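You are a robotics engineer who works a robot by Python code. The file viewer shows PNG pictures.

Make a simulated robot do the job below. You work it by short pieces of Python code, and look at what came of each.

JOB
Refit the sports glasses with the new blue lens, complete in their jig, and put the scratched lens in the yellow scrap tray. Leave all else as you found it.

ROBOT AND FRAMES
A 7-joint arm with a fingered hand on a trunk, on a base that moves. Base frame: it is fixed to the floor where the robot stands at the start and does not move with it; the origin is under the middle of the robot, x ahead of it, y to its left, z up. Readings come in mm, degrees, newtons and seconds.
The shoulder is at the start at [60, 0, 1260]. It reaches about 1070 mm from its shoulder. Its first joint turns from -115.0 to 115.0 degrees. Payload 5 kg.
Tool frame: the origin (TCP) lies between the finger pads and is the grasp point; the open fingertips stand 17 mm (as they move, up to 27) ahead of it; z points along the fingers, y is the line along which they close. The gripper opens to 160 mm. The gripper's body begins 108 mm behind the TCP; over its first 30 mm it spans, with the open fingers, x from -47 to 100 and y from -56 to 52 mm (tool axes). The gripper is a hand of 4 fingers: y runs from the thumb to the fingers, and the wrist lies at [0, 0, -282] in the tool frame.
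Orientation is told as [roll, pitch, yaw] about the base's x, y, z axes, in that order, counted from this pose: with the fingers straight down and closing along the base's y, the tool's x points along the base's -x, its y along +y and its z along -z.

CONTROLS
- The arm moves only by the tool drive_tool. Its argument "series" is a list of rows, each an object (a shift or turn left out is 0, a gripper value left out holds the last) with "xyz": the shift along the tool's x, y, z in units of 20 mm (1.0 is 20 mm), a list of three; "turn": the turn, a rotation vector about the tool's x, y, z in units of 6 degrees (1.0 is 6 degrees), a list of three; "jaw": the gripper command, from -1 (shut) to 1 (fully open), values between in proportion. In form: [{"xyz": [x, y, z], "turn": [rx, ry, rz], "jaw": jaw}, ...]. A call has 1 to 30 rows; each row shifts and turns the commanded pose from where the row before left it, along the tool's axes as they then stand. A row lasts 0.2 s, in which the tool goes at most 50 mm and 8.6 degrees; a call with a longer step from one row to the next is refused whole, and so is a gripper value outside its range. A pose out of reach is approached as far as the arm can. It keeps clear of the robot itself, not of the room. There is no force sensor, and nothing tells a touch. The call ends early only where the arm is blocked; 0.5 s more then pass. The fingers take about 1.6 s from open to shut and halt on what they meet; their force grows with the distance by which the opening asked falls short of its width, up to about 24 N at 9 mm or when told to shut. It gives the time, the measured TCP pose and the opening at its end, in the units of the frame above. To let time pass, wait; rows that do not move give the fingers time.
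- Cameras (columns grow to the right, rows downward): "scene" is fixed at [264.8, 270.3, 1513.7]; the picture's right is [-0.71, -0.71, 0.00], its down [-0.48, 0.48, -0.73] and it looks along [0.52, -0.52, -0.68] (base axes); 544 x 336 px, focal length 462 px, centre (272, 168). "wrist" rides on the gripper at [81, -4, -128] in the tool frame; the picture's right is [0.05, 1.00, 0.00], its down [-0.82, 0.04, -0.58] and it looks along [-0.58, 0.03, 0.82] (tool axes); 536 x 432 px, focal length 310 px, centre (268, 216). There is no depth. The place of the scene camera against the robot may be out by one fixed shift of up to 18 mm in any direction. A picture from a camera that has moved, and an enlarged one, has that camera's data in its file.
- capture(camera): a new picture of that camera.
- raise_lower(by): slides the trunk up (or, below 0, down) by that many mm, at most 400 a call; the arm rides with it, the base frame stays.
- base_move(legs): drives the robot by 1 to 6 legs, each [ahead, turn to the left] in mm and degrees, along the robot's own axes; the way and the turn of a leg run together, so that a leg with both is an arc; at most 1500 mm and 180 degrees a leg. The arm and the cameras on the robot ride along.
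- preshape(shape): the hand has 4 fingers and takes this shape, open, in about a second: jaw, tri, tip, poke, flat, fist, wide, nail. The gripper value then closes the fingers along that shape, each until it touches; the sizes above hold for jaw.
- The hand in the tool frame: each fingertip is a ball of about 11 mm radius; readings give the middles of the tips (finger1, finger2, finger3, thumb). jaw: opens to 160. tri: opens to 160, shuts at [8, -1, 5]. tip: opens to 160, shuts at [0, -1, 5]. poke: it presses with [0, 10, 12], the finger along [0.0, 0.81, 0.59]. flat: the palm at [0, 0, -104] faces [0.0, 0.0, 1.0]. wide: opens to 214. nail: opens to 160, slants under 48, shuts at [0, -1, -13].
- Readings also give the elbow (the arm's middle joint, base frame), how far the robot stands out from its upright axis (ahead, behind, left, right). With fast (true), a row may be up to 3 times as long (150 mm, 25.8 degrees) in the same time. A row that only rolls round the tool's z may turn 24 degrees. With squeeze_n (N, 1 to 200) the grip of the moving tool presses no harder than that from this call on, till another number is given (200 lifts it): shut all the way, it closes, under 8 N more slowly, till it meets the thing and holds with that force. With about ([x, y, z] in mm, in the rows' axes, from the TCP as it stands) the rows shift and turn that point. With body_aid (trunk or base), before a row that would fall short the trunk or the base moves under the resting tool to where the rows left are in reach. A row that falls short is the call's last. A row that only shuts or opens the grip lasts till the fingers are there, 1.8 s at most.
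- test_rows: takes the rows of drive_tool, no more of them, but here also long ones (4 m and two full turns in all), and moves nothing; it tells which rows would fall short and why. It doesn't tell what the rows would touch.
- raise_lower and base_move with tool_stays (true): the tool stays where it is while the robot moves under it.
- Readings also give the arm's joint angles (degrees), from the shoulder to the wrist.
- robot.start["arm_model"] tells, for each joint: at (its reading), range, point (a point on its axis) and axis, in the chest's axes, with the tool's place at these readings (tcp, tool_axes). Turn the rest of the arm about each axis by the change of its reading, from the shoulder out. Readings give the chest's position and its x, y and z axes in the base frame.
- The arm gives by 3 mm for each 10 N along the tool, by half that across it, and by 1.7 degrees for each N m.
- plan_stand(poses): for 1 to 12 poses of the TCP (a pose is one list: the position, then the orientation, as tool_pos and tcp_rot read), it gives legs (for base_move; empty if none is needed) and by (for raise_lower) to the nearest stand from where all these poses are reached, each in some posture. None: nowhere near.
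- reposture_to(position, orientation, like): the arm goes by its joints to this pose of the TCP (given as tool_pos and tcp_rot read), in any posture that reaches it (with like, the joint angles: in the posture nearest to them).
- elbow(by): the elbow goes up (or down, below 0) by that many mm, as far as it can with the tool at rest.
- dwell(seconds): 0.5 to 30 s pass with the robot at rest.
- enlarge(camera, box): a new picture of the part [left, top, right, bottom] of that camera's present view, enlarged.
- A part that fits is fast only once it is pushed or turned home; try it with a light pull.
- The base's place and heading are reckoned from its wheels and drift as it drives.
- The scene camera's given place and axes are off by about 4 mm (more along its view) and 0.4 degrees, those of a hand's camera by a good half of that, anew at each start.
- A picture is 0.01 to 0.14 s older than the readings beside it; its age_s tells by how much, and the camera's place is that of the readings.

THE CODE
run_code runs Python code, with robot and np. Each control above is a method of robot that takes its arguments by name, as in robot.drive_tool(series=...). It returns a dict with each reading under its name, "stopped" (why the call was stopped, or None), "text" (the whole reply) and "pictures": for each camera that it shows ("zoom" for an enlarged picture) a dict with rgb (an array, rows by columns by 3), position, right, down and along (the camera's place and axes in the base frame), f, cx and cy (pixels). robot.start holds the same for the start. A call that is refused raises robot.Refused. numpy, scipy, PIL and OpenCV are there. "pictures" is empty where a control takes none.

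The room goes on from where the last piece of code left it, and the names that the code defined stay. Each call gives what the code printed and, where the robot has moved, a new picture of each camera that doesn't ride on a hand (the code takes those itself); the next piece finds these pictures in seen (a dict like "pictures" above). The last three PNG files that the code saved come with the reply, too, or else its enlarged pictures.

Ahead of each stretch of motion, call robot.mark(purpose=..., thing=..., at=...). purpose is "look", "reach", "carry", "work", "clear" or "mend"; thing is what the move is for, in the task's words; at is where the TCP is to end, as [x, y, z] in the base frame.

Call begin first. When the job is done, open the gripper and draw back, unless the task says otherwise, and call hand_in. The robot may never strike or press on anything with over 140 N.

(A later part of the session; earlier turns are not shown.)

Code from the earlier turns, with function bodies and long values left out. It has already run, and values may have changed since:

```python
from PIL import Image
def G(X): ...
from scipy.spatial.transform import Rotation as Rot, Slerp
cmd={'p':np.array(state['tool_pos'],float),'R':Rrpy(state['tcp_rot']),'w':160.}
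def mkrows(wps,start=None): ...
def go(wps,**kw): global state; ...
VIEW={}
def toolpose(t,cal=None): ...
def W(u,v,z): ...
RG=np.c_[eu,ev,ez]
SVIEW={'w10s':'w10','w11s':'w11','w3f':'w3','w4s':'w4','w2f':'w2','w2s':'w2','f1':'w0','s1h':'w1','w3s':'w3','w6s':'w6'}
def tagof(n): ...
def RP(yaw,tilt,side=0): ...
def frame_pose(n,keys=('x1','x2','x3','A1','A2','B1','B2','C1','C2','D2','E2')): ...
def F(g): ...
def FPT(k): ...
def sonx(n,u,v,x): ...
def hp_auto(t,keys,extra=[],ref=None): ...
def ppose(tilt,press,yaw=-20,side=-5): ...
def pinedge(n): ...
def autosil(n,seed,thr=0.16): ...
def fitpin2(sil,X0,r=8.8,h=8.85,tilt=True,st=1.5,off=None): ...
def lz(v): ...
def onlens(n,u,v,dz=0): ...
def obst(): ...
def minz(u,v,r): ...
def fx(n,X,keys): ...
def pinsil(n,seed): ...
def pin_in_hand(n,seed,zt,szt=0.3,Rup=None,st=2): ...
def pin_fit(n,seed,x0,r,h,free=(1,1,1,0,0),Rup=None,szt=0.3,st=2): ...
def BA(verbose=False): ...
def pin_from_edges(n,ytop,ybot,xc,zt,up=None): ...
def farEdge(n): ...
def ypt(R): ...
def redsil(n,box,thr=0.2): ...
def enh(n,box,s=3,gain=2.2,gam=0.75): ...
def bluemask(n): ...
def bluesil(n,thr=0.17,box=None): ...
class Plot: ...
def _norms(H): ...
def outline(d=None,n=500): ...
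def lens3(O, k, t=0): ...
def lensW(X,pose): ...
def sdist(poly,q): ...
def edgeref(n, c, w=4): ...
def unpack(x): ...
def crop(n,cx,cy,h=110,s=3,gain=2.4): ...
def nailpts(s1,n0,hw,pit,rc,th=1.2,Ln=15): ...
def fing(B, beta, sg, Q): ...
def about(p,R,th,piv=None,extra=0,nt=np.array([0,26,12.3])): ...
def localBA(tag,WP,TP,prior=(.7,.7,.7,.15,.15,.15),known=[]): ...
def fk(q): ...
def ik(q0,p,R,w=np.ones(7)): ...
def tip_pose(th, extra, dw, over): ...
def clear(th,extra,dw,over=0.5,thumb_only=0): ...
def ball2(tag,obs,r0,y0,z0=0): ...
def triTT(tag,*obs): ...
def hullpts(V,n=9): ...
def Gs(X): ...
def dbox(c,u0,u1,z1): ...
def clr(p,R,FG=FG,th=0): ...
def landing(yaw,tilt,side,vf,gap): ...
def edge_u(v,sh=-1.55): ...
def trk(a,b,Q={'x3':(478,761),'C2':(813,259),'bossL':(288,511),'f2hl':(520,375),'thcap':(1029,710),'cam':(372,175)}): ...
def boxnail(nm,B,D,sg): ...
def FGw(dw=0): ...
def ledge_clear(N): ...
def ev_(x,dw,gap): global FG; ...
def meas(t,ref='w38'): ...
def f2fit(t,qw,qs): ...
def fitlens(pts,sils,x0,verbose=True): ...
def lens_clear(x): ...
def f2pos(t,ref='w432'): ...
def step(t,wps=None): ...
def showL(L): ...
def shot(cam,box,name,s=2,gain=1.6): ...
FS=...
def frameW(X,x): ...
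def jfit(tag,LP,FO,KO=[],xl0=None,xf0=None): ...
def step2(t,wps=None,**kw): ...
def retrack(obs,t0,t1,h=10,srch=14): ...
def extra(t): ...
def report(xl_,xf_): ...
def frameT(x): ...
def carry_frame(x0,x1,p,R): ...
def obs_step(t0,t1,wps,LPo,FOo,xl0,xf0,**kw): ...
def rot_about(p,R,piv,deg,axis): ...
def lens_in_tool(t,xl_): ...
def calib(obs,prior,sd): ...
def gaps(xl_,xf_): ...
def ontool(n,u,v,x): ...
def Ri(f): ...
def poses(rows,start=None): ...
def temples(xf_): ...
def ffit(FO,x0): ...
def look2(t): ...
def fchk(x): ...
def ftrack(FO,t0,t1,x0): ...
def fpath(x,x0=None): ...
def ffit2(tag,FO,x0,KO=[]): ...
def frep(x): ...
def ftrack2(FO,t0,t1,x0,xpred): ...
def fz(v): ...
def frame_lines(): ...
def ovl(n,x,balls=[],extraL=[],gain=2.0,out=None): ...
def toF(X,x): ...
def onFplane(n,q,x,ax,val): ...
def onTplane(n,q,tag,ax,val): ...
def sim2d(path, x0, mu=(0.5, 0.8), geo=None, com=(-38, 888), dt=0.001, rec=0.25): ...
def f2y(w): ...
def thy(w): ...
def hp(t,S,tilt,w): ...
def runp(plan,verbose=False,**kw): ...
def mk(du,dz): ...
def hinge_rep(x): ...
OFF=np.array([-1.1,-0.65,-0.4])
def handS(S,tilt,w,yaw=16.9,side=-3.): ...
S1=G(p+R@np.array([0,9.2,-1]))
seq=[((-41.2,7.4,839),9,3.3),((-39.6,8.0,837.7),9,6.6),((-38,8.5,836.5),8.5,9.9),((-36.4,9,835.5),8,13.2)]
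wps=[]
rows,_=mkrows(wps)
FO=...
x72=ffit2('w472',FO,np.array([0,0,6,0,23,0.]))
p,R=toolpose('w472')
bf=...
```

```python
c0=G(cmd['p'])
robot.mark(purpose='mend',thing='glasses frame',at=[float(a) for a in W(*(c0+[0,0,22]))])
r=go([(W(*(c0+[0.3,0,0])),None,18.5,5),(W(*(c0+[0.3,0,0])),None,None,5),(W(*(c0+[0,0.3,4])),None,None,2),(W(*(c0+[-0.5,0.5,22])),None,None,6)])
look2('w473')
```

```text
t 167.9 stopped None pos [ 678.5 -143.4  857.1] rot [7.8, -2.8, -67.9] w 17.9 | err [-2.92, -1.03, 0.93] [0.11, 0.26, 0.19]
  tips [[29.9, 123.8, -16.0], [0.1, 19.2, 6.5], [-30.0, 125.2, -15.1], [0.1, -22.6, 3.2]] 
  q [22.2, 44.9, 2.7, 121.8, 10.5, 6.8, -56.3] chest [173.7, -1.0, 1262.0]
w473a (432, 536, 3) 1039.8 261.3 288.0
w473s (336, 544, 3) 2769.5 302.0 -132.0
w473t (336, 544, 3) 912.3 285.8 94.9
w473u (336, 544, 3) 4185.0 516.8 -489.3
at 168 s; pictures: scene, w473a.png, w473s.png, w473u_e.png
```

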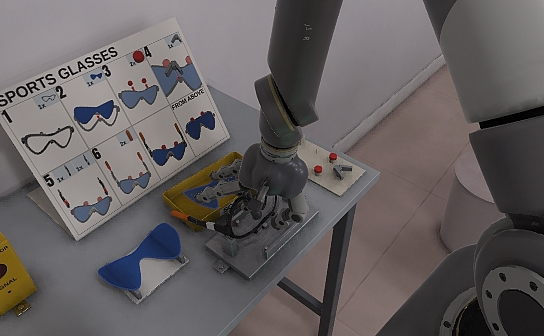

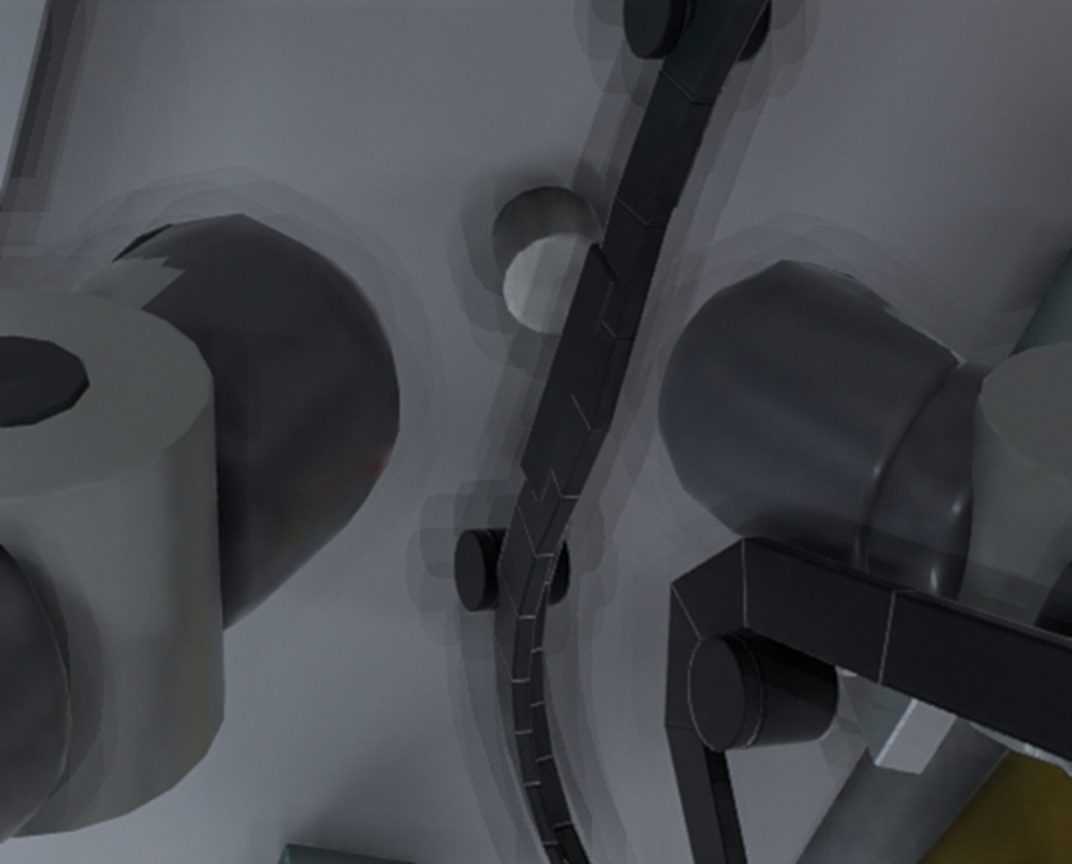

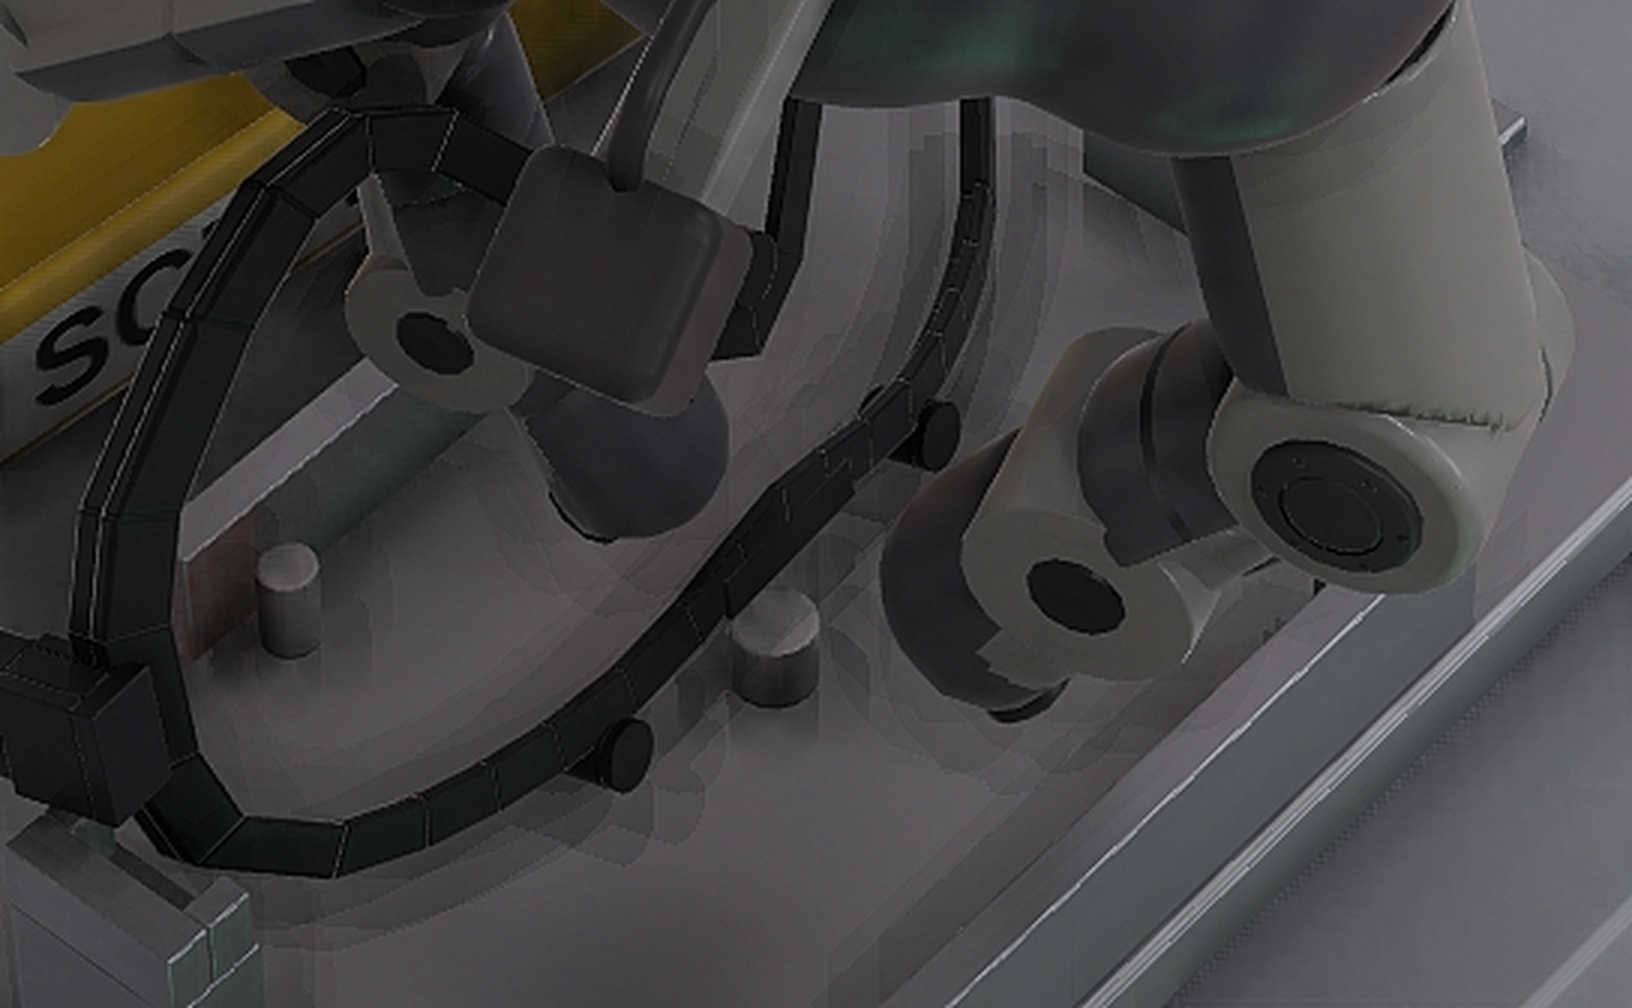

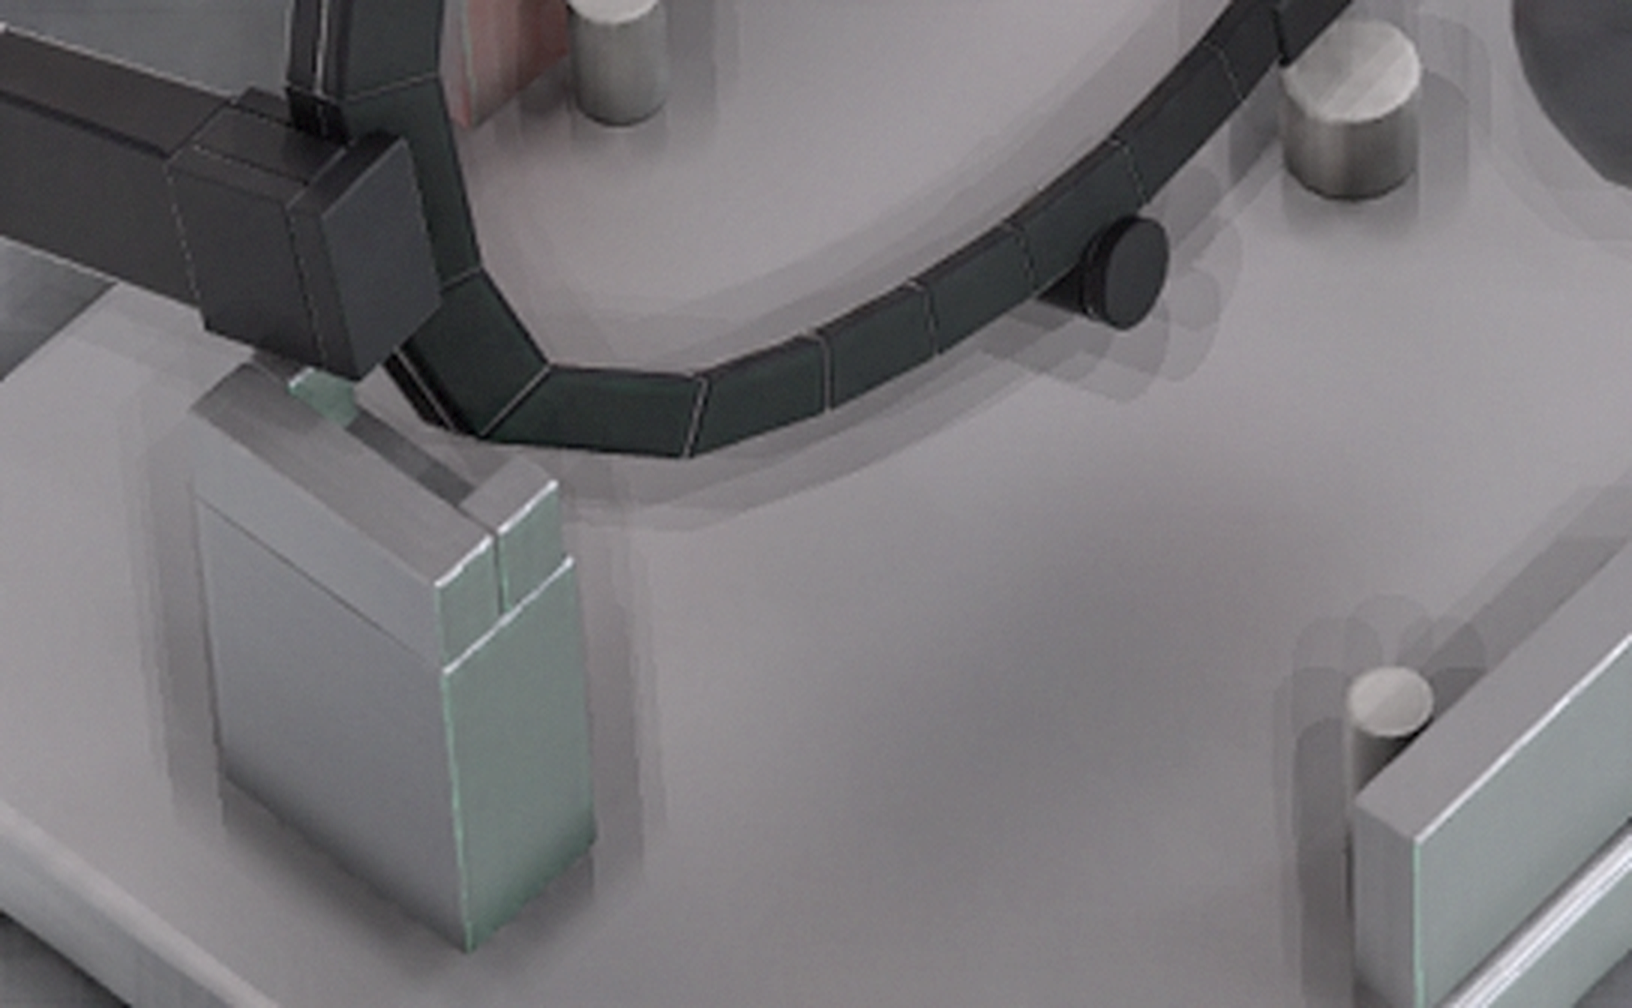

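```python
shot('wrist',(0,0,536,432),'w473f',3); VIEW['w473f']='w473'
shot('scene',(155,140,315,250),'w473g',3); SVIEW['w473g']='w473'
for n in ('w473t_e.png','w473f_e.png','w473g_e.png'): Image.open(n).copy().save(n)
```

```text
w473f (432, 536, 3) 310.5 268.0 216.0
w473g (336, 544, 3) 1409.9 385.0 85.5
at 168 s; pictures: w473t_e.png, w473f_e.png, w473g_e.png
```

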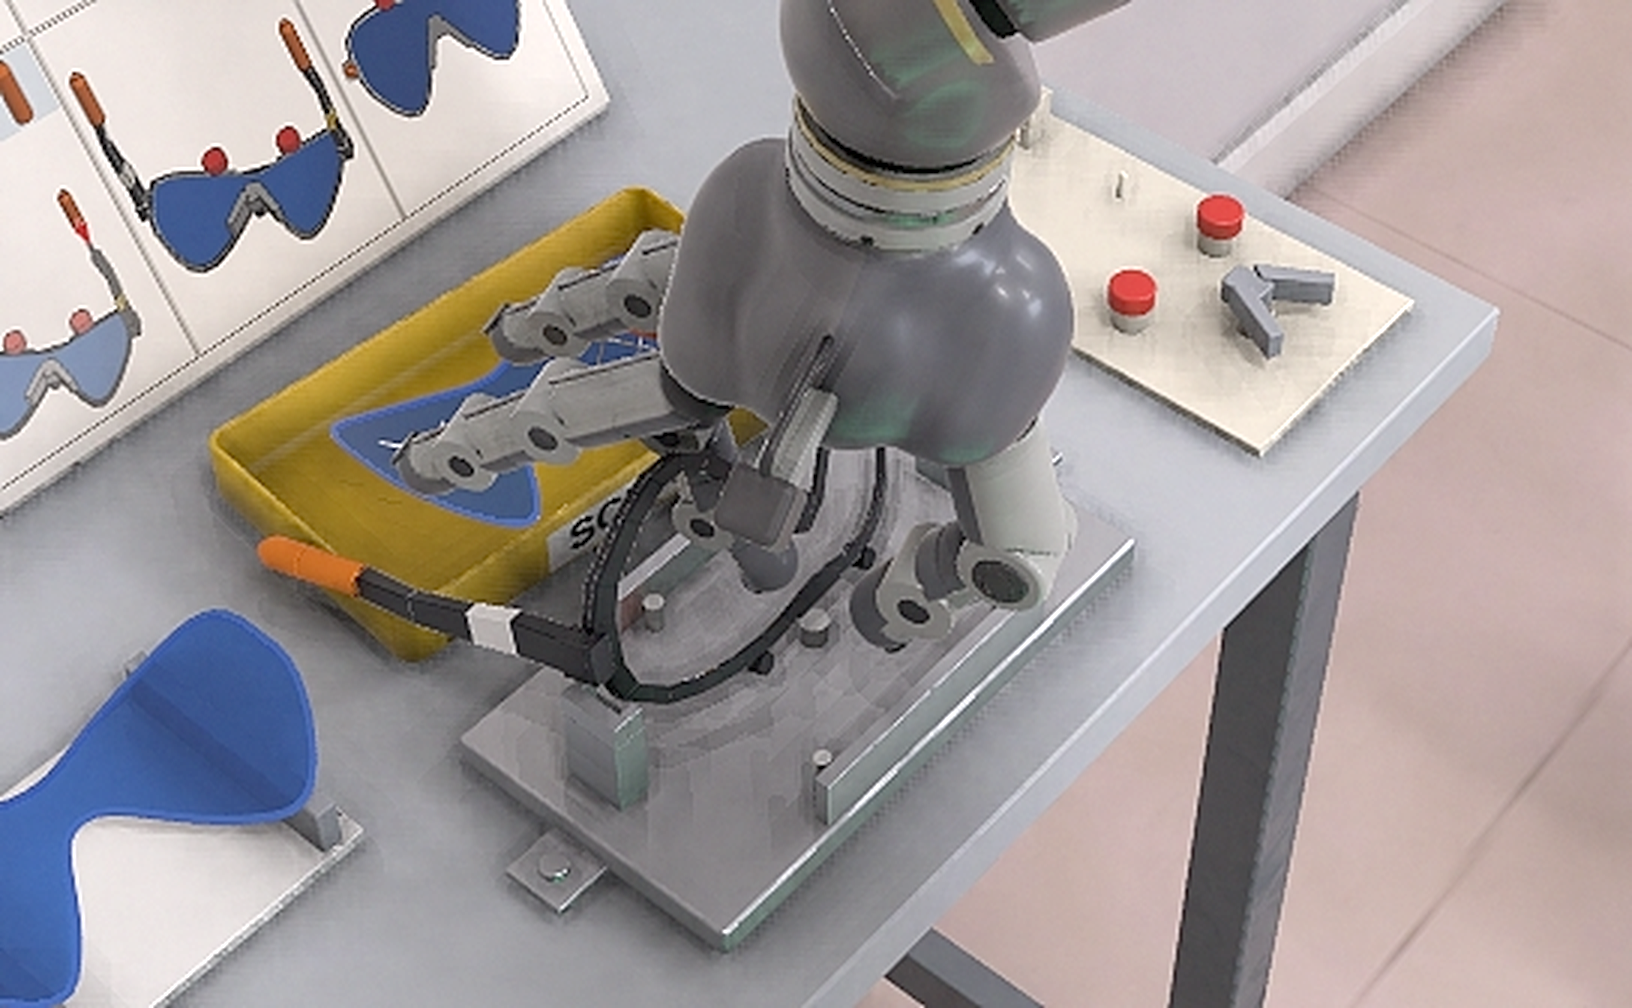

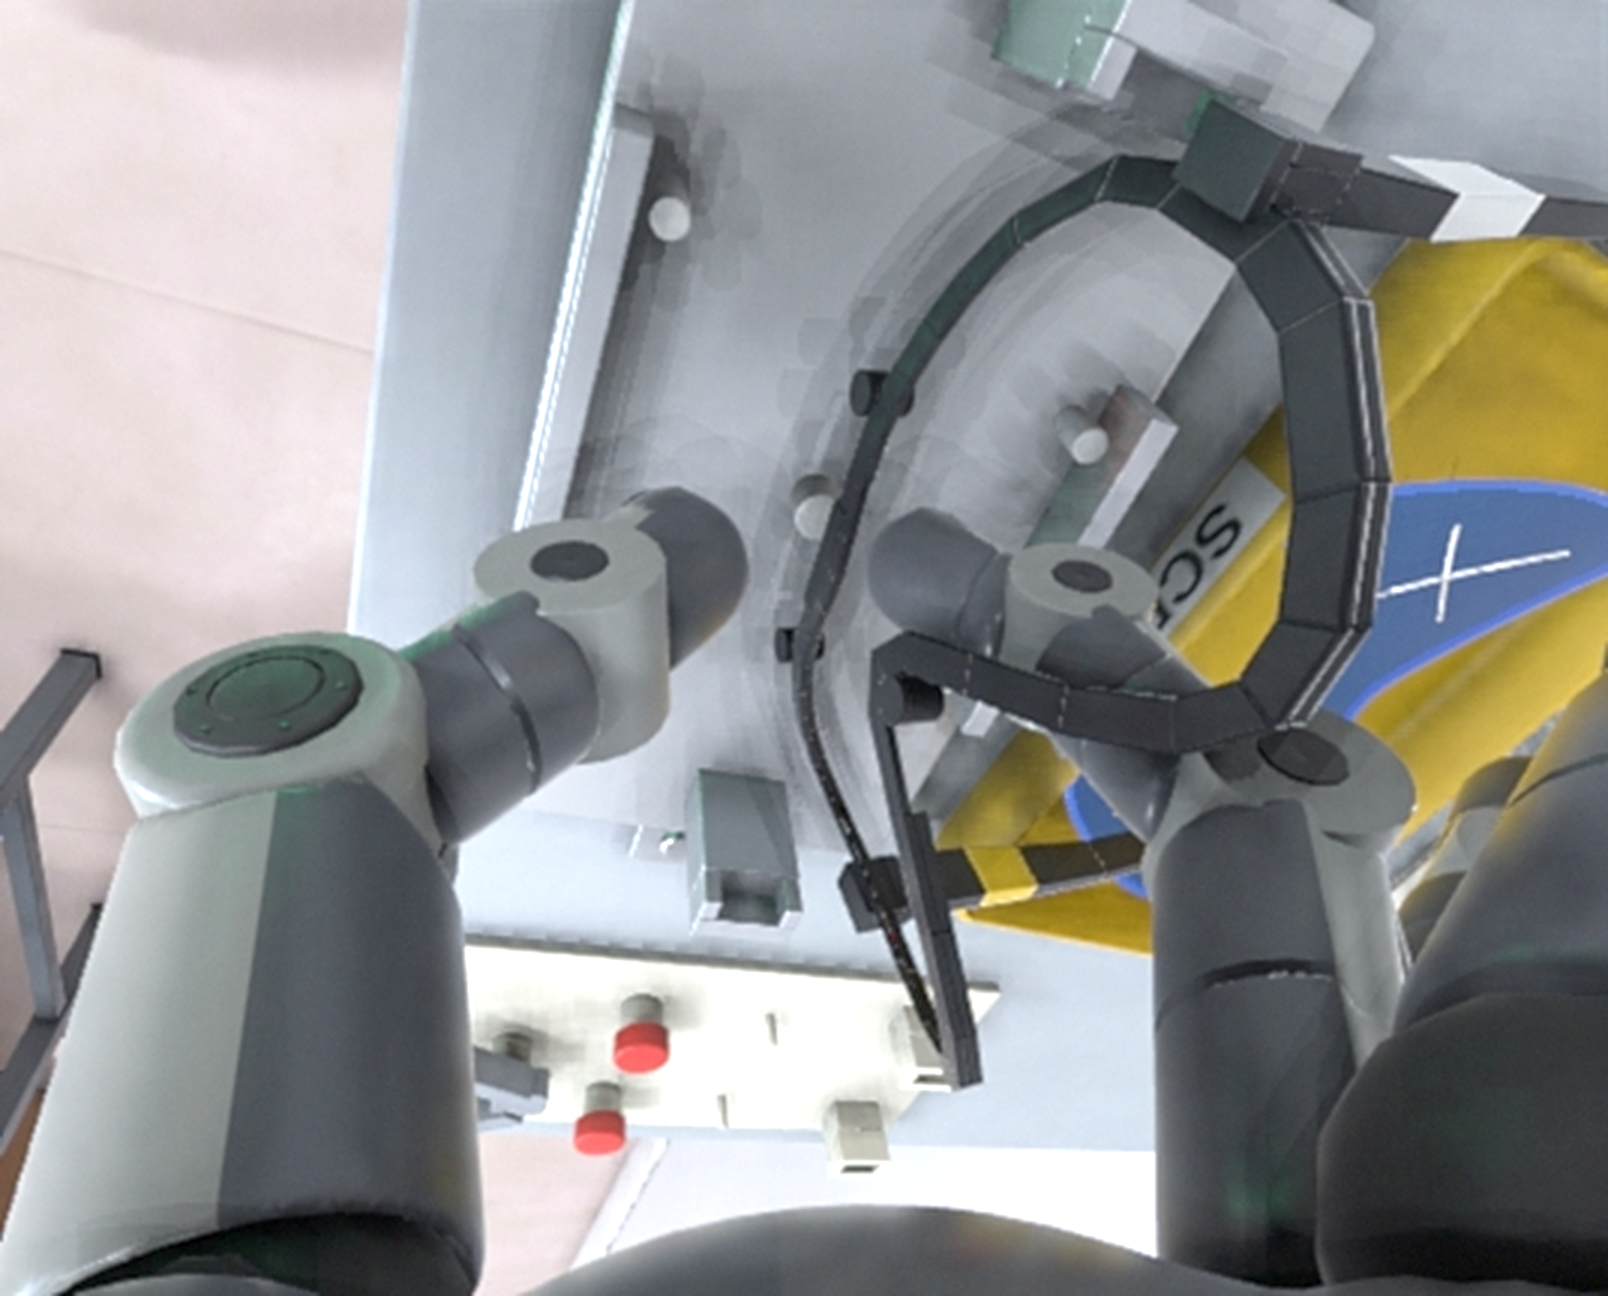

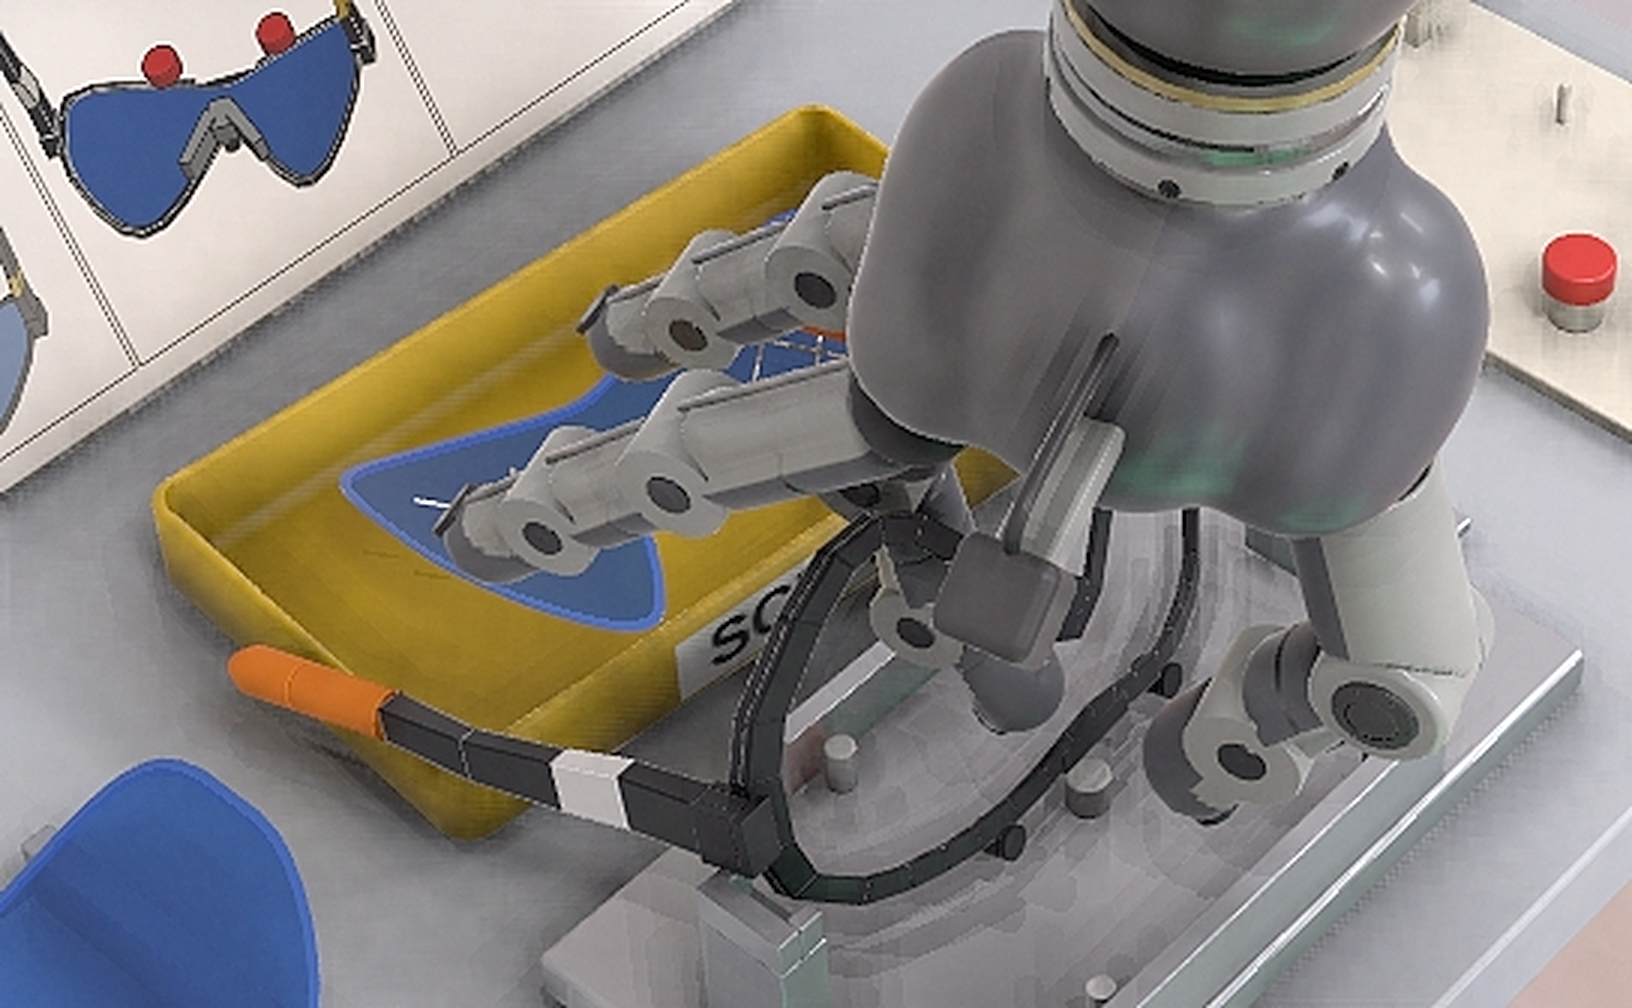

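```python
FS['plb']=np.array([-0.6,30.1,829]); FS['prb']=np.array([-0.3,-30.2,829]); FS['nbb']=np.array([-44.2,0.1,826.8]); FS['hfi']=np.array([-40.3,76.8,848.7]); FS['hbi']=np.array([-26.85,76.8,848.7])
FO=[('plb','w473s',630,755),('prb','w473s',937,435),('prb','w473a',474,570),('nbb','w473a',714,692),('hfo','w473u',322,222),('hbo','w473u',357,380),('hfi','w473u',405,138),('hbi','w473u',441,298),('tl','w473g',240,668),('plb','w473f',862,393)]
x73=ffit2('w473',FO,np.array([10,0,10,0,100,0.])); hinge_rep(x73)
for k in FS: print(k,G(frameW(FS[k],x73)))
p,R=toolpose('w473')
for nm,c in (('f2',[0.3,21,1.3]),('f2dip',[0,40,-17]),('th',[0,-22.5,-1])): print(nm,G(p+R@np.array(c)),toF(p+R@np.array(c),x73))
for n in ('w473a','w473g','w473f'): ovl(n,x73,[(p+R@np.array([0.3,21,1.3]),10.5)],gain=1.7)
```

```text
hand [-53.41   5.37 856.55] frame [ 15.96   0.05   7.66  -2.66 102.24   9.91] [0.6  0.61 0.99 0.12 0.34 0.24] [-2.  0.  0.  0. -2.  1.  3. -1.  0. -1.  1. -0.  1.  2. -1. -0. -1. -3. -3.  0.]
 side 1 back corner [-30.12  82.73 859.67] front [-27.17  81.89 872.72] pin edge [-49.18  29.09 829.2 ]
 side -1 back corner [ -9.16 -82.24 844.31] front [ -6.21 -83.08 857.36] pin edge [-41.63 -30.38 823.66]
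nb [-29.97  -2.79 871.82]
pl [-39.75  30.08 831.44]
pr [-32.54 -29.51 825.67]
tl [109.18 101.   836.05]
tr [129.69 -58.79 822.15]
r3 [-20.94  51.17 919.13]
h2 [-13.77  86.23 870.47]
r1 [-19.46  75.16 889.95]
hfo [-27.47  84.26 872.94]
hto [-14.58  86.06 870.65]
hti [-13.56  77.15 869.34]
hbo [-30.49  85.1  859.81]
plb [-48.26  28.83 833.28]
prb [-40.76 -30.72 827.45]
nbb [-37.03  -3.86 873.43]
hfi [-26.33  75.27 872.1 ]
hbi [-29.29  76.12 859.01]
f2 [-33.46  11.88 858.08] [-29.06  13.78 835.71]
f2dip [-18.05  17.4  878.77] [-52.24  19.21 847.07]
th [-74.83  -1.3  854.5 ] [-17.3    5.63 794.56]
at 168 s; pictures: w473a_o.png, w473g_o.png, w473f_o.png
```

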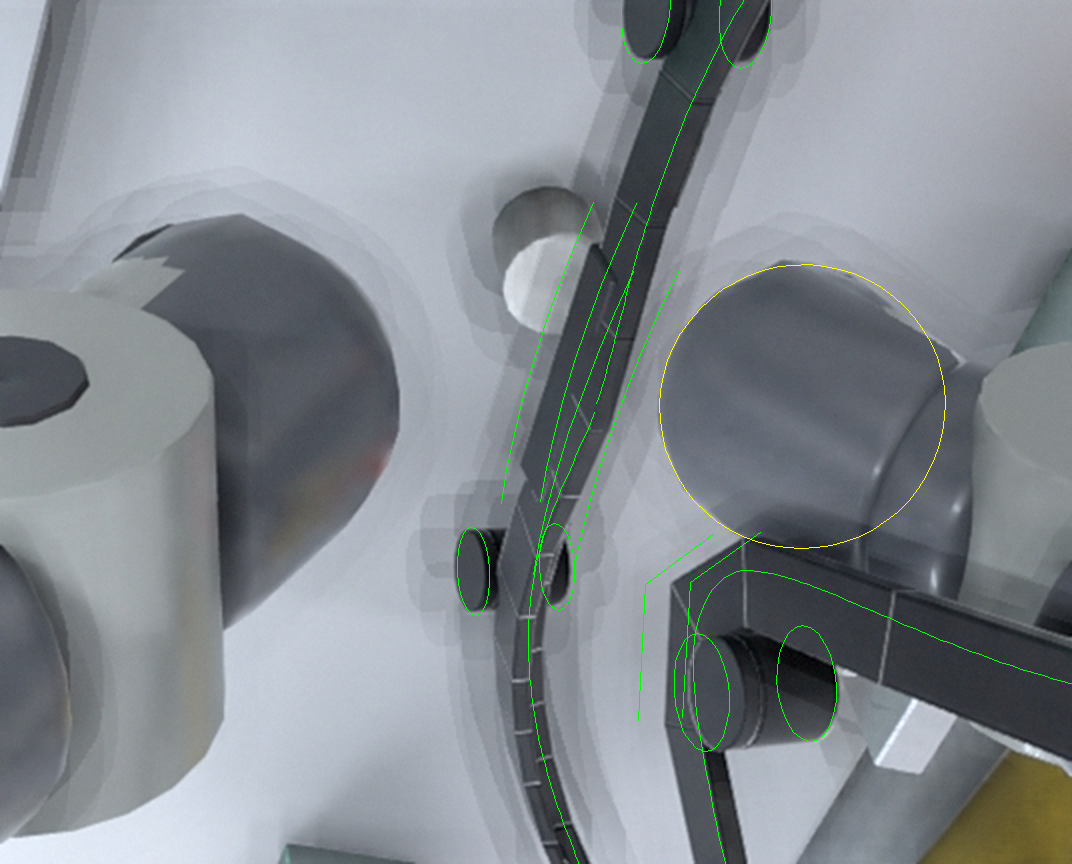

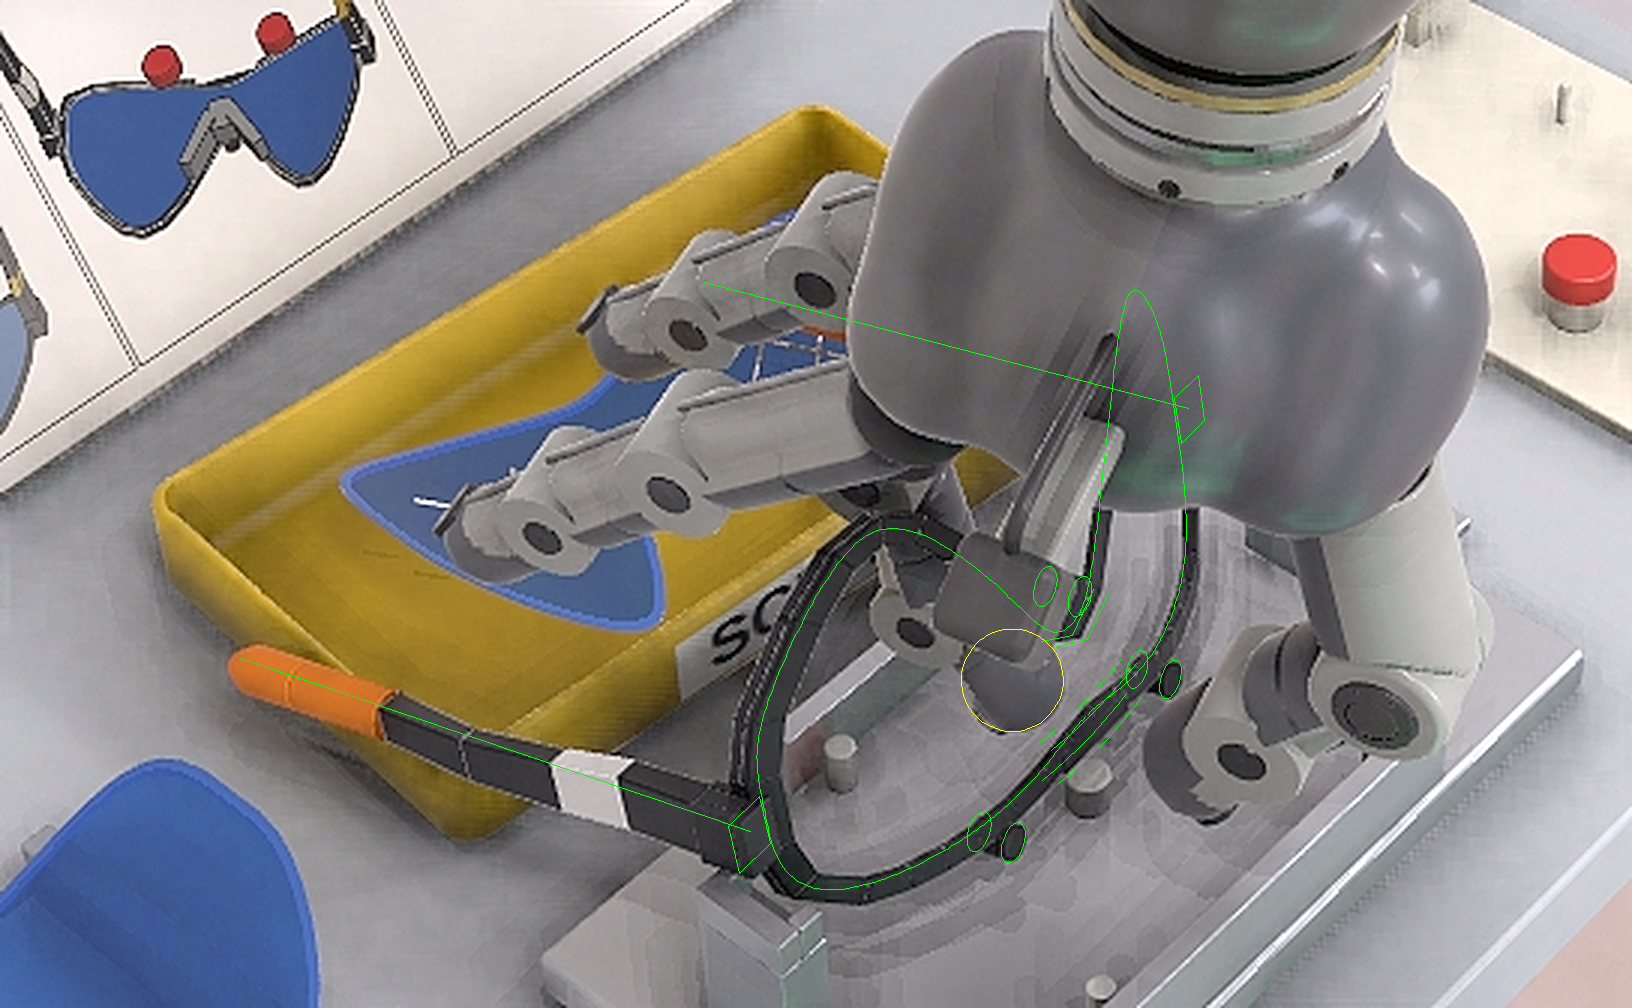

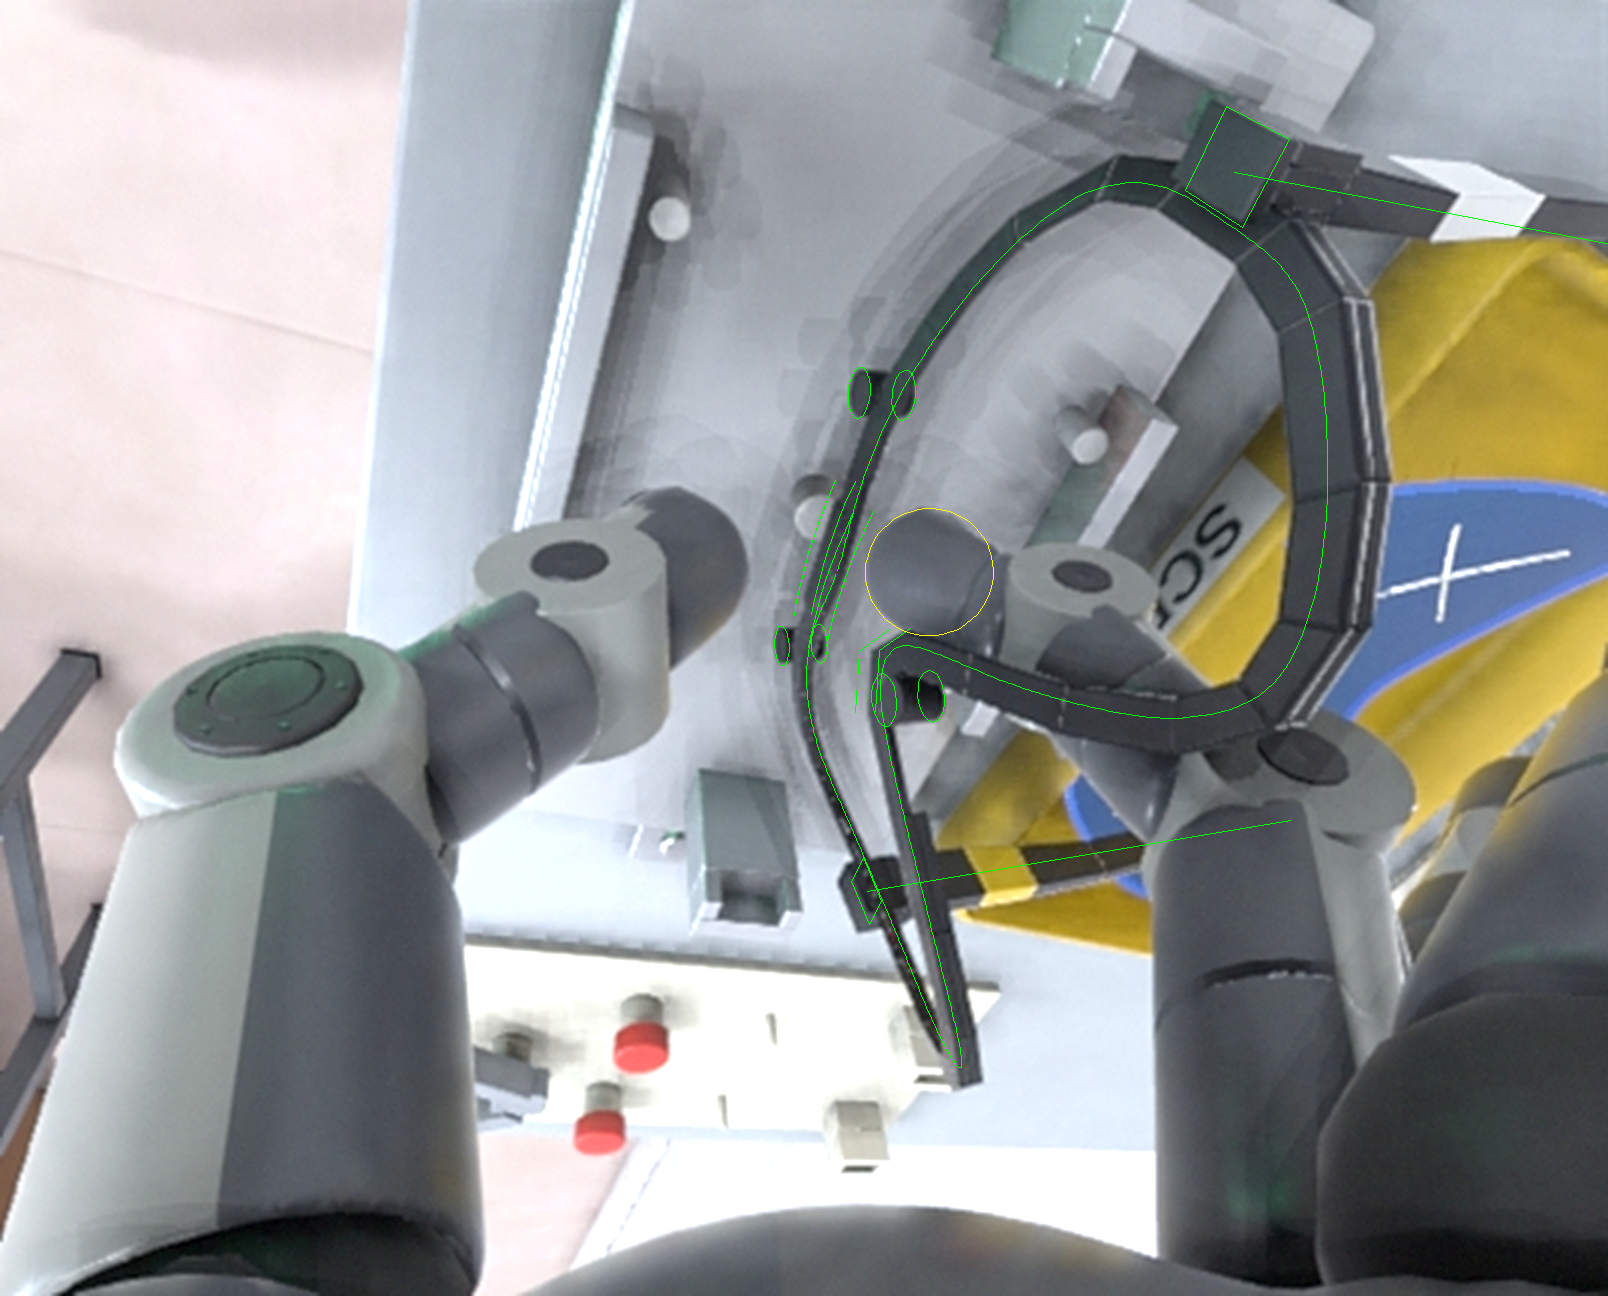

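```python
def Raxes(x,z):
    z=np.array(z,float); z/=np.linalg.norm(z); x=np.array(x,float); x-=z*(x@z); x/=np.linalg.norm(x); return RG@np.c_[x,np.cross(z,x),z]
print(np.round(RG,3), G([174,0,1262]), G([264.8,270.3,1513.7]))
def longrows(wps,start=None):
    s=start or cmd; p=s['p'].copy(); R=s['R'].copy(); rows=[]
    for q,Qm in wps:
        rows.append({'xyz':[float(x) for x in R.T@(q-p)/20],'turn':[float(x) for x in np.degrees(Rot.from_matrix(R.T@Qm).as_rotvec())/6]}); p,R=q,Qm
    return rows
Rup=Raxes([0,0,1],[1,0,0]); pup=W(-33.5,84,920)
pg,Rg=carry_frame(np.zeros(6),x73,pup,Rup); print(G(pg),np.round(RG.T@Rg,2))
wp=[(W(-45,5,960),cmd['R']),(pg+[0,0,100],Rg),(pg,Rg),(pg+[0,0,40],Rg)]
for a in (75,50,25,0):
    wp.append(carry_frame(np.zeros(6),np.array([0,0,40,0,a,0.]),pup,Rup))
wp.append((pup,Rup))
t=robot.test_rows(series=longrows(wp)); print(t['text'] if 'text' in t else t)
print(robot.start['arm_model'])
```

```text
[[ 1.   -0.09  0.  ]
 [ 0.09  1.    0.  ]
 [ 0.    0.    1.  ]] [-545.14  191.16 1262.  ] [-431.13  452.52 1513.7 ]
[ 40.25  92.96 851.21] [[ 0.97  0.13 -0.22]
 [ 0.14 -0.99  0.06]
 [-0.21 -0.09 -0.97]]
every row is in reach
fingertips at the last pose, as now bent (base frame): [[688.0, -187.0, 949.0], [701.0, -82.0, 919.0], [688.0, -188.0, 889.0], [694.0, -40.0, 919.0]]
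{'at': [50.26, 32.3, 10.9, 117.6, -20.53, 36.03, -130.55], 'range': [[-112.0, 112.0], [-18.0, 155.0], [-147.0, 147.0], [2.0, 147.0], [-164.0, 164.0], [-164.0, 164.0], [-172.0, 172.0]], 'point': [[60.0, 0.1, -99.9], [59.9, 0.1, 0.1], [99.6, -47.6, 98.2], [218.8, -179.3, 306.4], [298.6, -236.9, 218.6], [416.5, -308.6, -10.3], [416.5, -308.6, -80.3]], 'axis': [[0.0, -0.0001, -1.0], [0.769, 0.6393, 0.0], [0.3415, -0.4108, 0.8453], [0.6529, 0.7507, 0.101], [0.4409, -0.2682, -0.8566], [0.563, 0.6579, -0.5002], [0.0, 0.0, -1.0]], 'slides': [False, False, False, False, False, False, False], 'tcp': [416.5, -308.6, -292.1], 'tool_axes': [[-1.0, 0.0, 0.0], [0.0, 1.0, 0.0], [0.0, 0.0, -1.0]]}
at 168 s; pictures: scene
```

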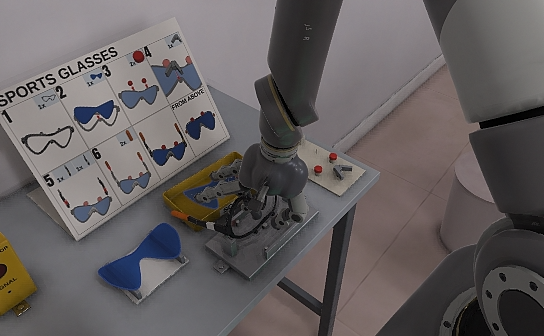

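```python
c0=G(cmd['p']); print(c0)
pe=W(*(c0+[22,2,95]))
robot.mark(purpose='clear',thing='glasses frame',at=[float(a) for a in pe])
r=go([(W(*(c0+[0,0,-6])),None,None,1.5),(W(*(c0+[10,2,-5])),None,36,2.2),(W(*(c0+[13,2,5])),None,None,4)])
look2('w474')
```

```text
[-52.06   5.11 856.17]
t 170.7 stopped None pos [ 692.5 -140.   859. ] rot [7.8, -2.8, -67.9] w 33.5 | err [-1.7, -0.76, -2.17] [0.11, 0.26, 0.19]
  tips [[29.9, 123.8, -16.0], [-0.2, 28.5, 7.3], [-30.0, 125.2, -15.1], [-0.4, -30.0, 5.3]] 
  q [20.6, 44.9, 2.0, 120.0, 10.2, 8.8, -55.8] chest [173.8, -1.1, 1262.0]
w474a (432, 536, 3) 1039.8 261.3 288.0
w474s (336, 544, 3) 2769.5 302.0 -132.0
w474t (336, 544, 3) 912.3 285.8 94.9
w474u (336, 544, 3) 4185.0 516.8 -489.3
at 171 s; pictures: scene, w474a.png, w474s.png, w474u_e.png
```

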